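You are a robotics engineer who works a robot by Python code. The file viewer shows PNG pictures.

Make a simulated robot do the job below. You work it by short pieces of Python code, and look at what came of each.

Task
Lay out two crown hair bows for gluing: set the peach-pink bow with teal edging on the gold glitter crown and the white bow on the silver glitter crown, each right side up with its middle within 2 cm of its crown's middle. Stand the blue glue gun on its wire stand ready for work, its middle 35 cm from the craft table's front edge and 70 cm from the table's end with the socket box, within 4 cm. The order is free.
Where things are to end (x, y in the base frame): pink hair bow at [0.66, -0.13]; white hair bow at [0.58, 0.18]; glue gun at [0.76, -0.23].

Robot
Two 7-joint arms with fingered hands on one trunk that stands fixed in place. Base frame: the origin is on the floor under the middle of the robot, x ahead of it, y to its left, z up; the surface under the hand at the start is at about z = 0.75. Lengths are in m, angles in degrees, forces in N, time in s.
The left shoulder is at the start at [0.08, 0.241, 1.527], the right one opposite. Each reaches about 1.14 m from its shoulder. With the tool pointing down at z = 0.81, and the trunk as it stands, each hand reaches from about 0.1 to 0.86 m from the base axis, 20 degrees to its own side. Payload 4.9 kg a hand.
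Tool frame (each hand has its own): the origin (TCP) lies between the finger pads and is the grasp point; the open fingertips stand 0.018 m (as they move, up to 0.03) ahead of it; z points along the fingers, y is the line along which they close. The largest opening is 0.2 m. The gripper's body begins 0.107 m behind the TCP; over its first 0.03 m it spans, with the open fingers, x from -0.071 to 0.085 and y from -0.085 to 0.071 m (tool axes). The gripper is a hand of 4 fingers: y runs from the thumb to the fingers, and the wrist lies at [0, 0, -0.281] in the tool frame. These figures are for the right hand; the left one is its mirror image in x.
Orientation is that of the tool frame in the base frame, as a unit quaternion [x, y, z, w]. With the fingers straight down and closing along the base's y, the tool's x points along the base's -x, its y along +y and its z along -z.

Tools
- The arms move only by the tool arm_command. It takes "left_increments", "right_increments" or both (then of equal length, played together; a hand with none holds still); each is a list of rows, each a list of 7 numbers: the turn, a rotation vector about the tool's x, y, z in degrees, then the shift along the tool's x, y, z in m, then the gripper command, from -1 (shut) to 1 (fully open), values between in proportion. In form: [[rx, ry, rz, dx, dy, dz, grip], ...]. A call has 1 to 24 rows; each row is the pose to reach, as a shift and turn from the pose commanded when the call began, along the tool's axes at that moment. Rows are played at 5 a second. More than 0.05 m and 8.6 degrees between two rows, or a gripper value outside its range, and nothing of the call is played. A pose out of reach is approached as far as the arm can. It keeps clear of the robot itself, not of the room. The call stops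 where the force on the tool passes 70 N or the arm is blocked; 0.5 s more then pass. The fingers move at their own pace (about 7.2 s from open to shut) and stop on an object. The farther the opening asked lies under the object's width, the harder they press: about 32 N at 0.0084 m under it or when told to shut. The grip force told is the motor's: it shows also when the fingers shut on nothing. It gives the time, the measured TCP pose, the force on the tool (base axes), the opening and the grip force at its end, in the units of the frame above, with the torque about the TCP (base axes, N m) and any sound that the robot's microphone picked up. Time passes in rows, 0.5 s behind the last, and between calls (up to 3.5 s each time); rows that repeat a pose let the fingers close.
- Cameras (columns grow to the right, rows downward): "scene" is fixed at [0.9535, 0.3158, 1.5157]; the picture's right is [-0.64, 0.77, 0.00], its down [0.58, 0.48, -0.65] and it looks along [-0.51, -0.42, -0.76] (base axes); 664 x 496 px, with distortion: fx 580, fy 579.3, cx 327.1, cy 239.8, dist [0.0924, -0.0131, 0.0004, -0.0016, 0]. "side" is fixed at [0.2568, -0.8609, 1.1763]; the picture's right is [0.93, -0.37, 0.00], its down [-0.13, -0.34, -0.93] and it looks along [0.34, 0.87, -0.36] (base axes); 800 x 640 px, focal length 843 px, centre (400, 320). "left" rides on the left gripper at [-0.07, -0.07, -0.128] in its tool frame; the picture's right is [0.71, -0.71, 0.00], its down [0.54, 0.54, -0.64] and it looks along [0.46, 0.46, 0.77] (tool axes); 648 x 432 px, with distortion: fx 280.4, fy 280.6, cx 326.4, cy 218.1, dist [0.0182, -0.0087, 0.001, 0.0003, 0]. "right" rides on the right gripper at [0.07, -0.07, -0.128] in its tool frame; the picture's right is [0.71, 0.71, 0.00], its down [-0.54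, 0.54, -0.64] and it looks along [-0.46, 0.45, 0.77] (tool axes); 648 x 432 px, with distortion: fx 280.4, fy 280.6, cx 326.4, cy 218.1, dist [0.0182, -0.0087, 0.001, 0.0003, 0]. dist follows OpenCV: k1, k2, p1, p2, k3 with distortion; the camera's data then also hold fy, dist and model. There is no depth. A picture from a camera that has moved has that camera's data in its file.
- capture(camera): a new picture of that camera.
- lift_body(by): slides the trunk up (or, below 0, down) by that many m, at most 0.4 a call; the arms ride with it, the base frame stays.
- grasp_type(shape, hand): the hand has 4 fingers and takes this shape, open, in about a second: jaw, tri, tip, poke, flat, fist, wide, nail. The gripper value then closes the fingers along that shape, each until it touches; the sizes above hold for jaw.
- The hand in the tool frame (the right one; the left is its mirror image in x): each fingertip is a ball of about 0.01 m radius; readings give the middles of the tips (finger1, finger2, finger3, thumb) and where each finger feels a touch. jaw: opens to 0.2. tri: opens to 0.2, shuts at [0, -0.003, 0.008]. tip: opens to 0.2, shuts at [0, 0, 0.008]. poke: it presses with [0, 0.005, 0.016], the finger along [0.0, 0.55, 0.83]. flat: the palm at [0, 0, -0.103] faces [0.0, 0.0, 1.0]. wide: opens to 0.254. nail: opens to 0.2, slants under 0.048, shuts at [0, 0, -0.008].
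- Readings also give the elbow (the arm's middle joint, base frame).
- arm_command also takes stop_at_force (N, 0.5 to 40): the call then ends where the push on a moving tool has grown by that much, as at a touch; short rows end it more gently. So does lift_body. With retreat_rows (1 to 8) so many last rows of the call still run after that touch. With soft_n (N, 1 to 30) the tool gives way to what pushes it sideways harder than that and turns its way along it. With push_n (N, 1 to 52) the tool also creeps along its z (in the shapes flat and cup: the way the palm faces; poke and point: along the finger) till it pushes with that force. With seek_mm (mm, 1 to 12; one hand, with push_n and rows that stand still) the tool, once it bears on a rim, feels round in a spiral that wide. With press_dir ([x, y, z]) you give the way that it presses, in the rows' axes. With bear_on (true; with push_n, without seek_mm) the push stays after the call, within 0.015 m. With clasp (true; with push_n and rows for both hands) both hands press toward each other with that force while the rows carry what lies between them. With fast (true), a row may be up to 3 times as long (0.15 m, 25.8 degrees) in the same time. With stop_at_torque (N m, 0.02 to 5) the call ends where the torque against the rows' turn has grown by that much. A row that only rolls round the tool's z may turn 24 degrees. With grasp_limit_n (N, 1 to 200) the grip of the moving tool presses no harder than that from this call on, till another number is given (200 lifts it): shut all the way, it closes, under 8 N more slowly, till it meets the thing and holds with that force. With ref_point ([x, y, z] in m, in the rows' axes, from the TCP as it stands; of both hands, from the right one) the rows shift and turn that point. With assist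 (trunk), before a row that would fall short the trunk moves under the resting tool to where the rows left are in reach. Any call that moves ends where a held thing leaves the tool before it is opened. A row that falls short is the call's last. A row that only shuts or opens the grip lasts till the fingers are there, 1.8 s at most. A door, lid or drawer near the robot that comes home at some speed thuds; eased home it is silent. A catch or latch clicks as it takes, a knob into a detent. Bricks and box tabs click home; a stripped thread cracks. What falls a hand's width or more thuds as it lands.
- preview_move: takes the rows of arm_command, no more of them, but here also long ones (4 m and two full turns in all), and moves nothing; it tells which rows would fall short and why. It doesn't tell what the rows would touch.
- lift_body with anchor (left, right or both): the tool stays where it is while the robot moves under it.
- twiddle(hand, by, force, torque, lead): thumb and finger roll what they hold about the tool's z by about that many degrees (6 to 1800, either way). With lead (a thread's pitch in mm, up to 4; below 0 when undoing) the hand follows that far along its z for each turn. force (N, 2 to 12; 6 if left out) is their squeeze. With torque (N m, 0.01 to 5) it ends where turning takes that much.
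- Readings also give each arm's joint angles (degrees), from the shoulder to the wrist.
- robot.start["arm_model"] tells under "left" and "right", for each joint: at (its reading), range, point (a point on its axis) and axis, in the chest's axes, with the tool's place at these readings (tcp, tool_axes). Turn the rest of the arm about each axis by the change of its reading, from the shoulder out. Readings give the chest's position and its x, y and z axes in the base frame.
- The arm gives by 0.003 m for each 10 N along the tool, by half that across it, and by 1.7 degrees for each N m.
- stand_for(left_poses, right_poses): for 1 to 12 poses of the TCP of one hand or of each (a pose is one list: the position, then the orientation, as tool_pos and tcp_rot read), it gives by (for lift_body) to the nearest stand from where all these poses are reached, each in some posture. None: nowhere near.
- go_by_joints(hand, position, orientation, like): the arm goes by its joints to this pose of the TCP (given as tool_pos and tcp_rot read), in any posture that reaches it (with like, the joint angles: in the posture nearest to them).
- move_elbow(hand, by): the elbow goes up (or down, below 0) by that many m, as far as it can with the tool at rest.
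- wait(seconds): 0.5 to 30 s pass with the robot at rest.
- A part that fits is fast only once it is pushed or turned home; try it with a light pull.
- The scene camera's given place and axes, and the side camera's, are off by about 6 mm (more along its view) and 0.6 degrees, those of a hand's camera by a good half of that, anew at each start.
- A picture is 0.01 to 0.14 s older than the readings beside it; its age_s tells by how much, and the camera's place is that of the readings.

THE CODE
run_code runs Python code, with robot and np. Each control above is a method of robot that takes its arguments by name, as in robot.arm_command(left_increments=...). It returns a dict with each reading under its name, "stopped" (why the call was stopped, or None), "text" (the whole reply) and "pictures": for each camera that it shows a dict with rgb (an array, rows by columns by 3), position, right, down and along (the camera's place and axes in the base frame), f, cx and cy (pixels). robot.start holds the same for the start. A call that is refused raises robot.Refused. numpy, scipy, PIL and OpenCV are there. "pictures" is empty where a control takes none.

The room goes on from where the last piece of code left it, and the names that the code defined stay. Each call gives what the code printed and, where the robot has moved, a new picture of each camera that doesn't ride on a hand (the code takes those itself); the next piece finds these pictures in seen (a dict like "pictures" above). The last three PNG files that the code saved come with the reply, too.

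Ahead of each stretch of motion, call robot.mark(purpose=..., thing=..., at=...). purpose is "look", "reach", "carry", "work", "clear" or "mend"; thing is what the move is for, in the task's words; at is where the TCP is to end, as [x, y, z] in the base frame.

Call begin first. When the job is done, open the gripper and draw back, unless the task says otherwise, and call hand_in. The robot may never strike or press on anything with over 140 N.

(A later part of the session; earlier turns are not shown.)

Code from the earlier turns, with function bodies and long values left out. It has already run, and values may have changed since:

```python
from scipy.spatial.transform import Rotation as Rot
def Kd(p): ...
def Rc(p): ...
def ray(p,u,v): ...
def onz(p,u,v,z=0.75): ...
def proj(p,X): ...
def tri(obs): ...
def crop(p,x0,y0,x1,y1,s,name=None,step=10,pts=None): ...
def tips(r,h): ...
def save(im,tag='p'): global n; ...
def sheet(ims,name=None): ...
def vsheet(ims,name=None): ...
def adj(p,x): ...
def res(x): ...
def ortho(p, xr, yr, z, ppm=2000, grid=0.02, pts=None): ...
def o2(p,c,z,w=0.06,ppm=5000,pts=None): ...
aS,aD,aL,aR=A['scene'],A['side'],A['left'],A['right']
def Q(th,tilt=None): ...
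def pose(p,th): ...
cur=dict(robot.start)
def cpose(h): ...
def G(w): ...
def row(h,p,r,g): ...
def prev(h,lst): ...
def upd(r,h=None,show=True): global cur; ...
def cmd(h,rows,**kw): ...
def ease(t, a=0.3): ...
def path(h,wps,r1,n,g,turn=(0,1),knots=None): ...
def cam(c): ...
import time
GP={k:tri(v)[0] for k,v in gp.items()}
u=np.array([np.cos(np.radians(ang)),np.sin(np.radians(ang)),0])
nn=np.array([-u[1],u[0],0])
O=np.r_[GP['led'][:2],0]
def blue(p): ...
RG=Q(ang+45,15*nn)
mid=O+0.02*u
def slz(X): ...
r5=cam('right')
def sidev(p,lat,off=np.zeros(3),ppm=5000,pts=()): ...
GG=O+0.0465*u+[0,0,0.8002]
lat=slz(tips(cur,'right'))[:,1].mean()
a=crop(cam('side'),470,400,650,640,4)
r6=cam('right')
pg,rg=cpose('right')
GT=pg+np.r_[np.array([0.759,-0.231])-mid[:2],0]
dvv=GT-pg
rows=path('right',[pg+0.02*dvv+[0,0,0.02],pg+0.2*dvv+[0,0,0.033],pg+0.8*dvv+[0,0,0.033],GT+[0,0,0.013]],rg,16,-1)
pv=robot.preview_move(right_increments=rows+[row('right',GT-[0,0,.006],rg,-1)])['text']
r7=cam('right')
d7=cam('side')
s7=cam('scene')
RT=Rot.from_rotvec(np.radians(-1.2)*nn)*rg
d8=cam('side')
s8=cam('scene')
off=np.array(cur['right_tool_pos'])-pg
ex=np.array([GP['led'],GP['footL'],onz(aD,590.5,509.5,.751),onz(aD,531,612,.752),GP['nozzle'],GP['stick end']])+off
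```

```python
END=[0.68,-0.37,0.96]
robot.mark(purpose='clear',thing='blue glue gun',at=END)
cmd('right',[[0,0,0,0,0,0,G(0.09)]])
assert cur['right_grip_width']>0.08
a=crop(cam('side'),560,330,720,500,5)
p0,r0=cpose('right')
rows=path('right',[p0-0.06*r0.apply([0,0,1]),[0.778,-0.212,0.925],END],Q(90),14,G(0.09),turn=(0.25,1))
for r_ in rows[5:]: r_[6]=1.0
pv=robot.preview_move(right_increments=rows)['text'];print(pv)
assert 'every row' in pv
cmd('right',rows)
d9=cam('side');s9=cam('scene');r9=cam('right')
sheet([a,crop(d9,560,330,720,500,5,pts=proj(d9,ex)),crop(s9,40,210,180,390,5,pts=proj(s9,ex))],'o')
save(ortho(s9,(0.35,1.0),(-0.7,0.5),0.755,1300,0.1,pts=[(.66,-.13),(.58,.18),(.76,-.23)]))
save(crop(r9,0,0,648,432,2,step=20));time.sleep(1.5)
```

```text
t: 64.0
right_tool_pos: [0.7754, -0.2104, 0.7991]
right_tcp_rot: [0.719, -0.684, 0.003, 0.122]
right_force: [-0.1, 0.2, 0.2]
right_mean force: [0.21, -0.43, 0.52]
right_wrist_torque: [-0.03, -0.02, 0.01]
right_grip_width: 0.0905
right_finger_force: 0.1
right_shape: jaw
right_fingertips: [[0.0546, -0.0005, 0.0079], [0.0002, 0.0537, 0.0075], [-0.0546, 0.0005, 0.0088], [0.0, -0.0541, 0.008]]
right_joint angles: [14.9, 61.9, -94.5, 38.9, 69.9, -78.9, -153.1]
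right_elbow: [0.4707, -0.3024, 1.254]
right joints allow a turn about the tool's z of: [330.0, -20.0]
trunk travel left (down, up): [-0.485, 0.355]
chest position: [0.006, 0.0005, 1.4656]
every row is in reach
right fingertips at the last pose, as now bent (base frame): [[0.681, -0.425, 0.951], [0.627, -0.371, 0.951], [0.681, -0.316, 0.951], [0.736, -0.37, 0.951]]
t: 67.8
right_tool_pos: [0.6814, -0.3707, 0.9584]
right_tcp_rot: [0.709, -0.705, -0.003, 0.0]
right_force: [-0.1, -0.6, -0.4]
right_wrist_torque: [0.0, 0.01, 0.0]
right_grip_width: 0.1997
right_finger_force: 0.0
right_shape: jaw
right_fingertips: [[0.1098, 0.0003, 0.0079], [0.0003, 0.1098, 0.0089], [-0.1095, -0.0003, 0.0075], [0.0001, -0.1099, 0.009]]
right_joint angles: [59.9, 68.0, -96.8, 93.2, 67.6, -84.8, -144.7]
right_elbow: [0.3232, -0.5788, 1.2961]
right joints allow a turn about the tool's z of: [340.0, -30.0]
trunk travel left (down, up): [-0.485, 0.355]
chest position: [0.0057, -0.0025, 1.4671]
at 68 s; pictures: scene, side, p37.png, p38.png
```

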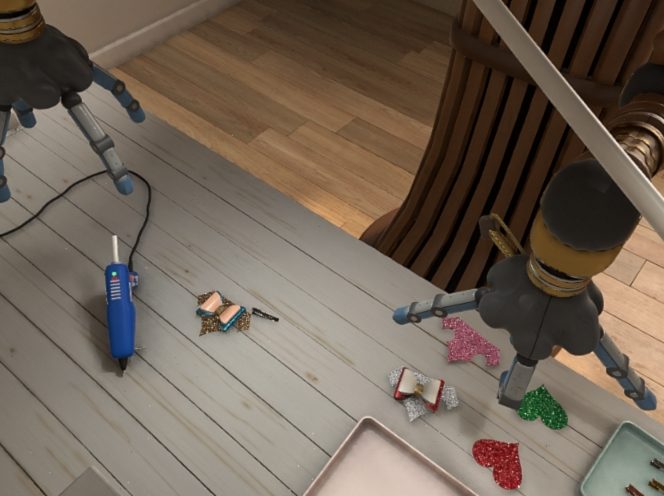

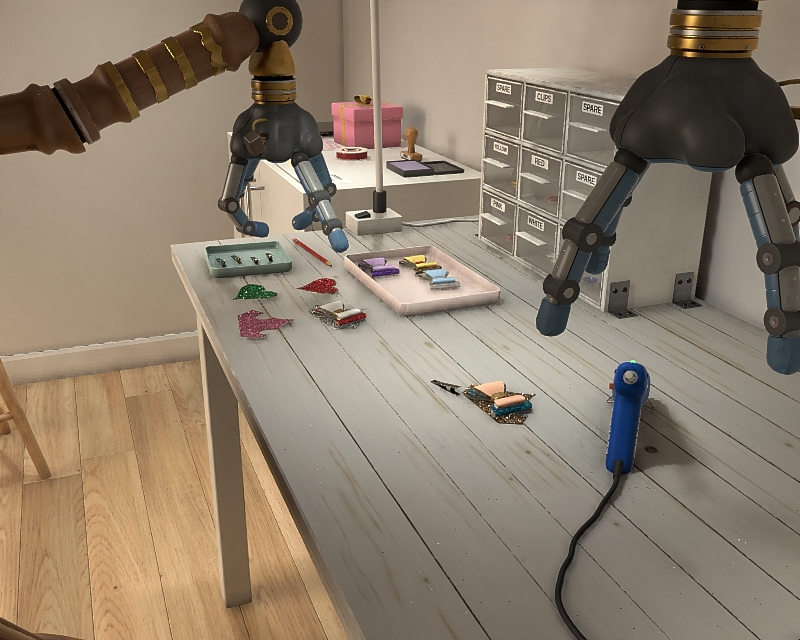

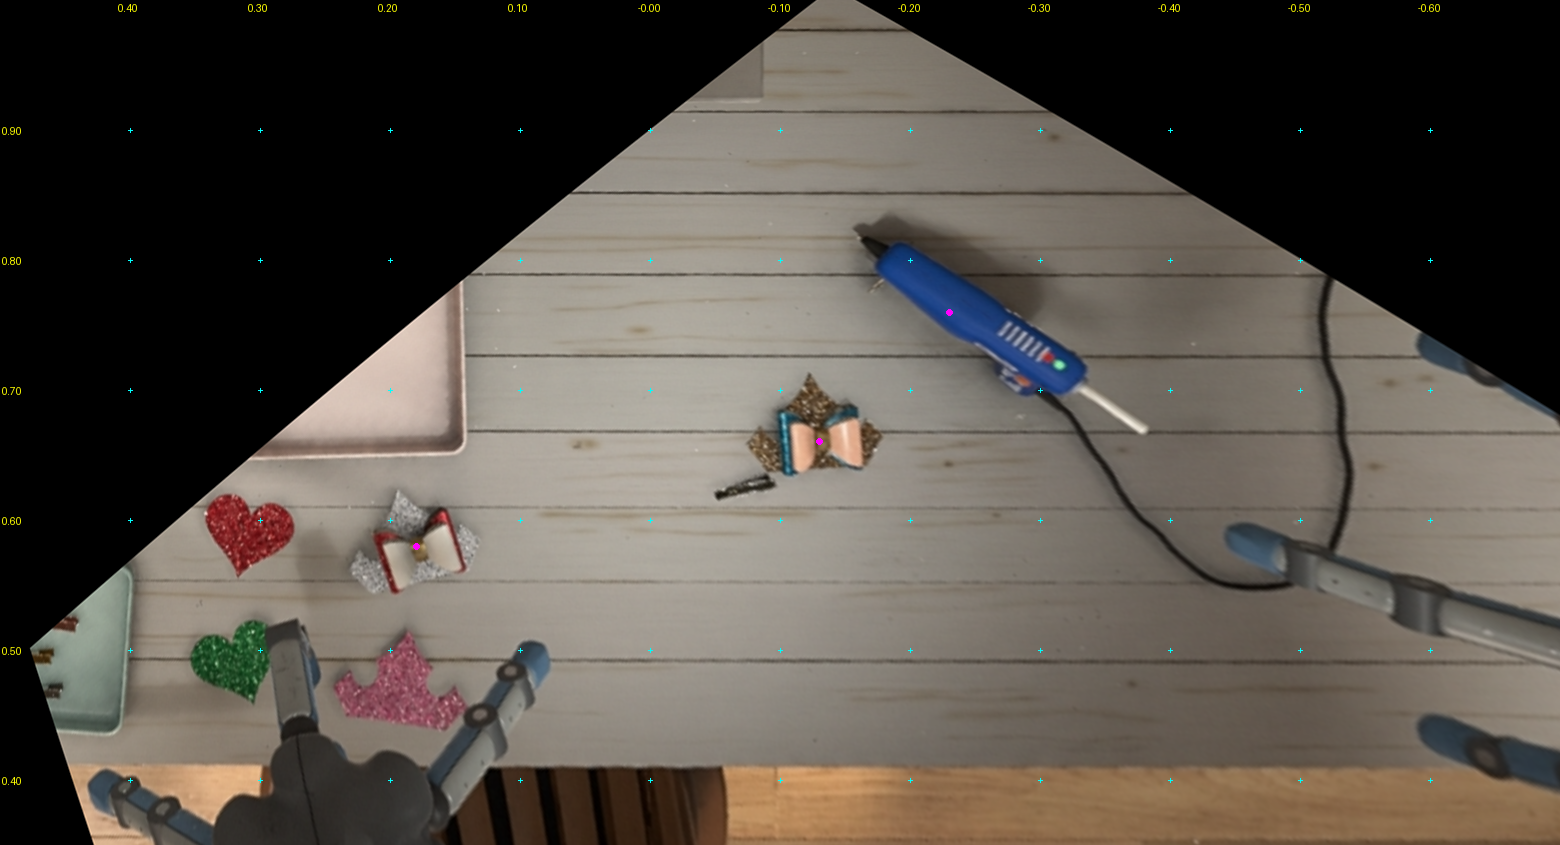

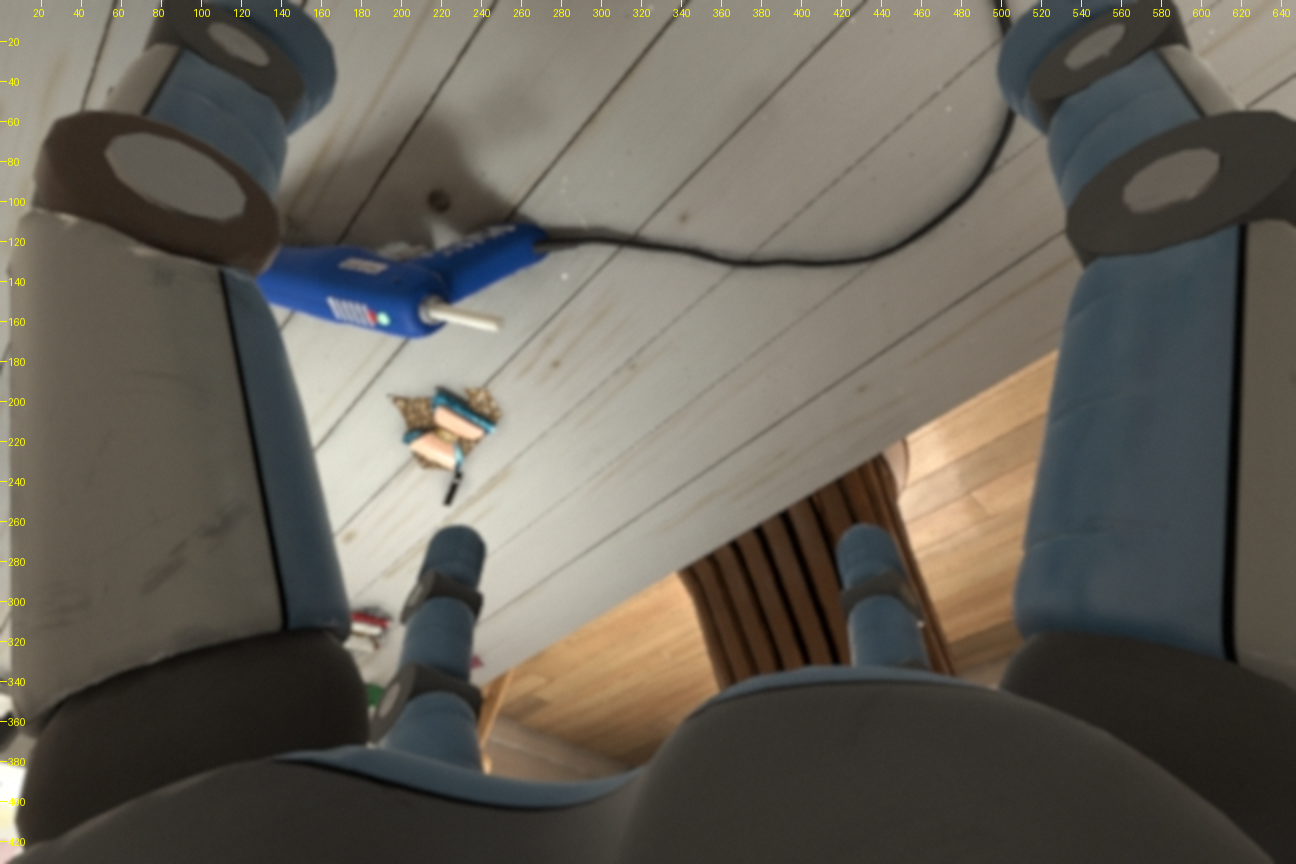

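```python
led=tri([(d9,632.5,360.3),(s9,114.3,273.7),(r9,191.5,159)]);se=tri([(d9,627.5,373),(s9,114.7,236.5),(r9,249,163)])
print(led,se)
uu=led[0]-se[0];uu[2]=0;uu/=np.linalg.norm(uu);m=led[0]+0.02*uu
print('gun middle',m[:2],'from front',m[0]-0.407,'from end',m[1]+0.932)
print('pink',tri([(d9,497,394.5),(s9,221,311.7),(r9,224,217.5)]),'white',tri([(d9,338.5,310.5),(s9,420,388.5)]))
sheet([o2(s9,(0.66,-0.13),0.762,pts=[(.66,-.13)]),o2(s9,(0.58,0.18),0.763,pts=[(.58,.18)]),crop(d9,580,345,690,490,5)],'o');time.sleep(1.5)
```

```text
(array([ 0.745 , -0.2449,  0.8372]), [0.0005, 0.0007, 0.0006]) (array([ 0.7055, -0.2898,  0.8503]), [0.0001, 0.0006, 0.0005])
gun middle [ 0.7582 -0.2299] from front 0.3512102959949523 from end 0.702116260510718
pink (array([ 0.6627, -0.1269,  0.758 ]), [0.0015, 0.0014, 0.0018]) white (array([0.5775, 0.1799, 0.7601]), [0.0, 0.0])
at 68 s; pictures: o39.png
```

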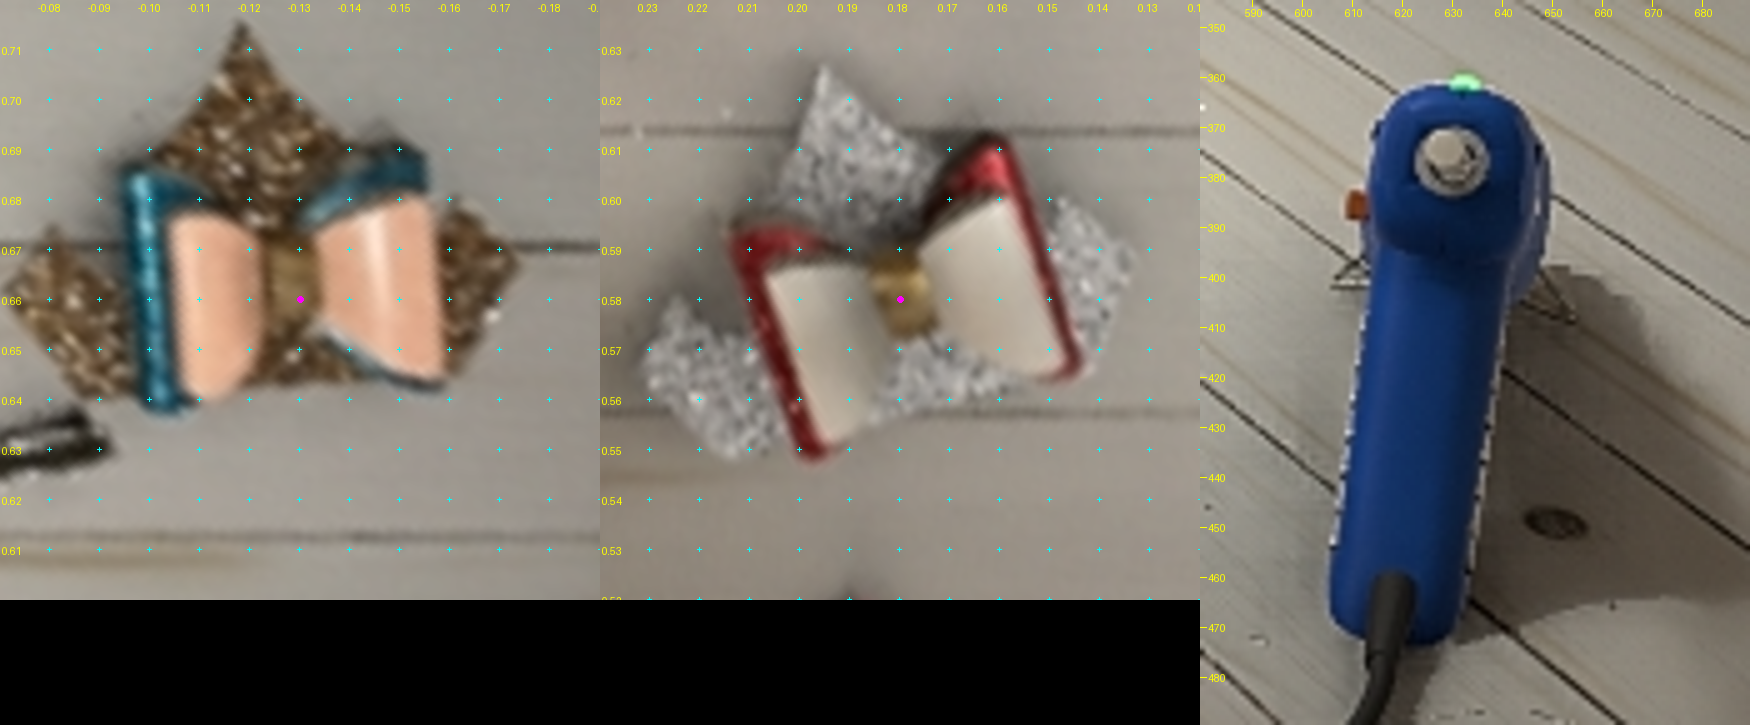

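Request:
hand_in()

```text
Handed in.
```

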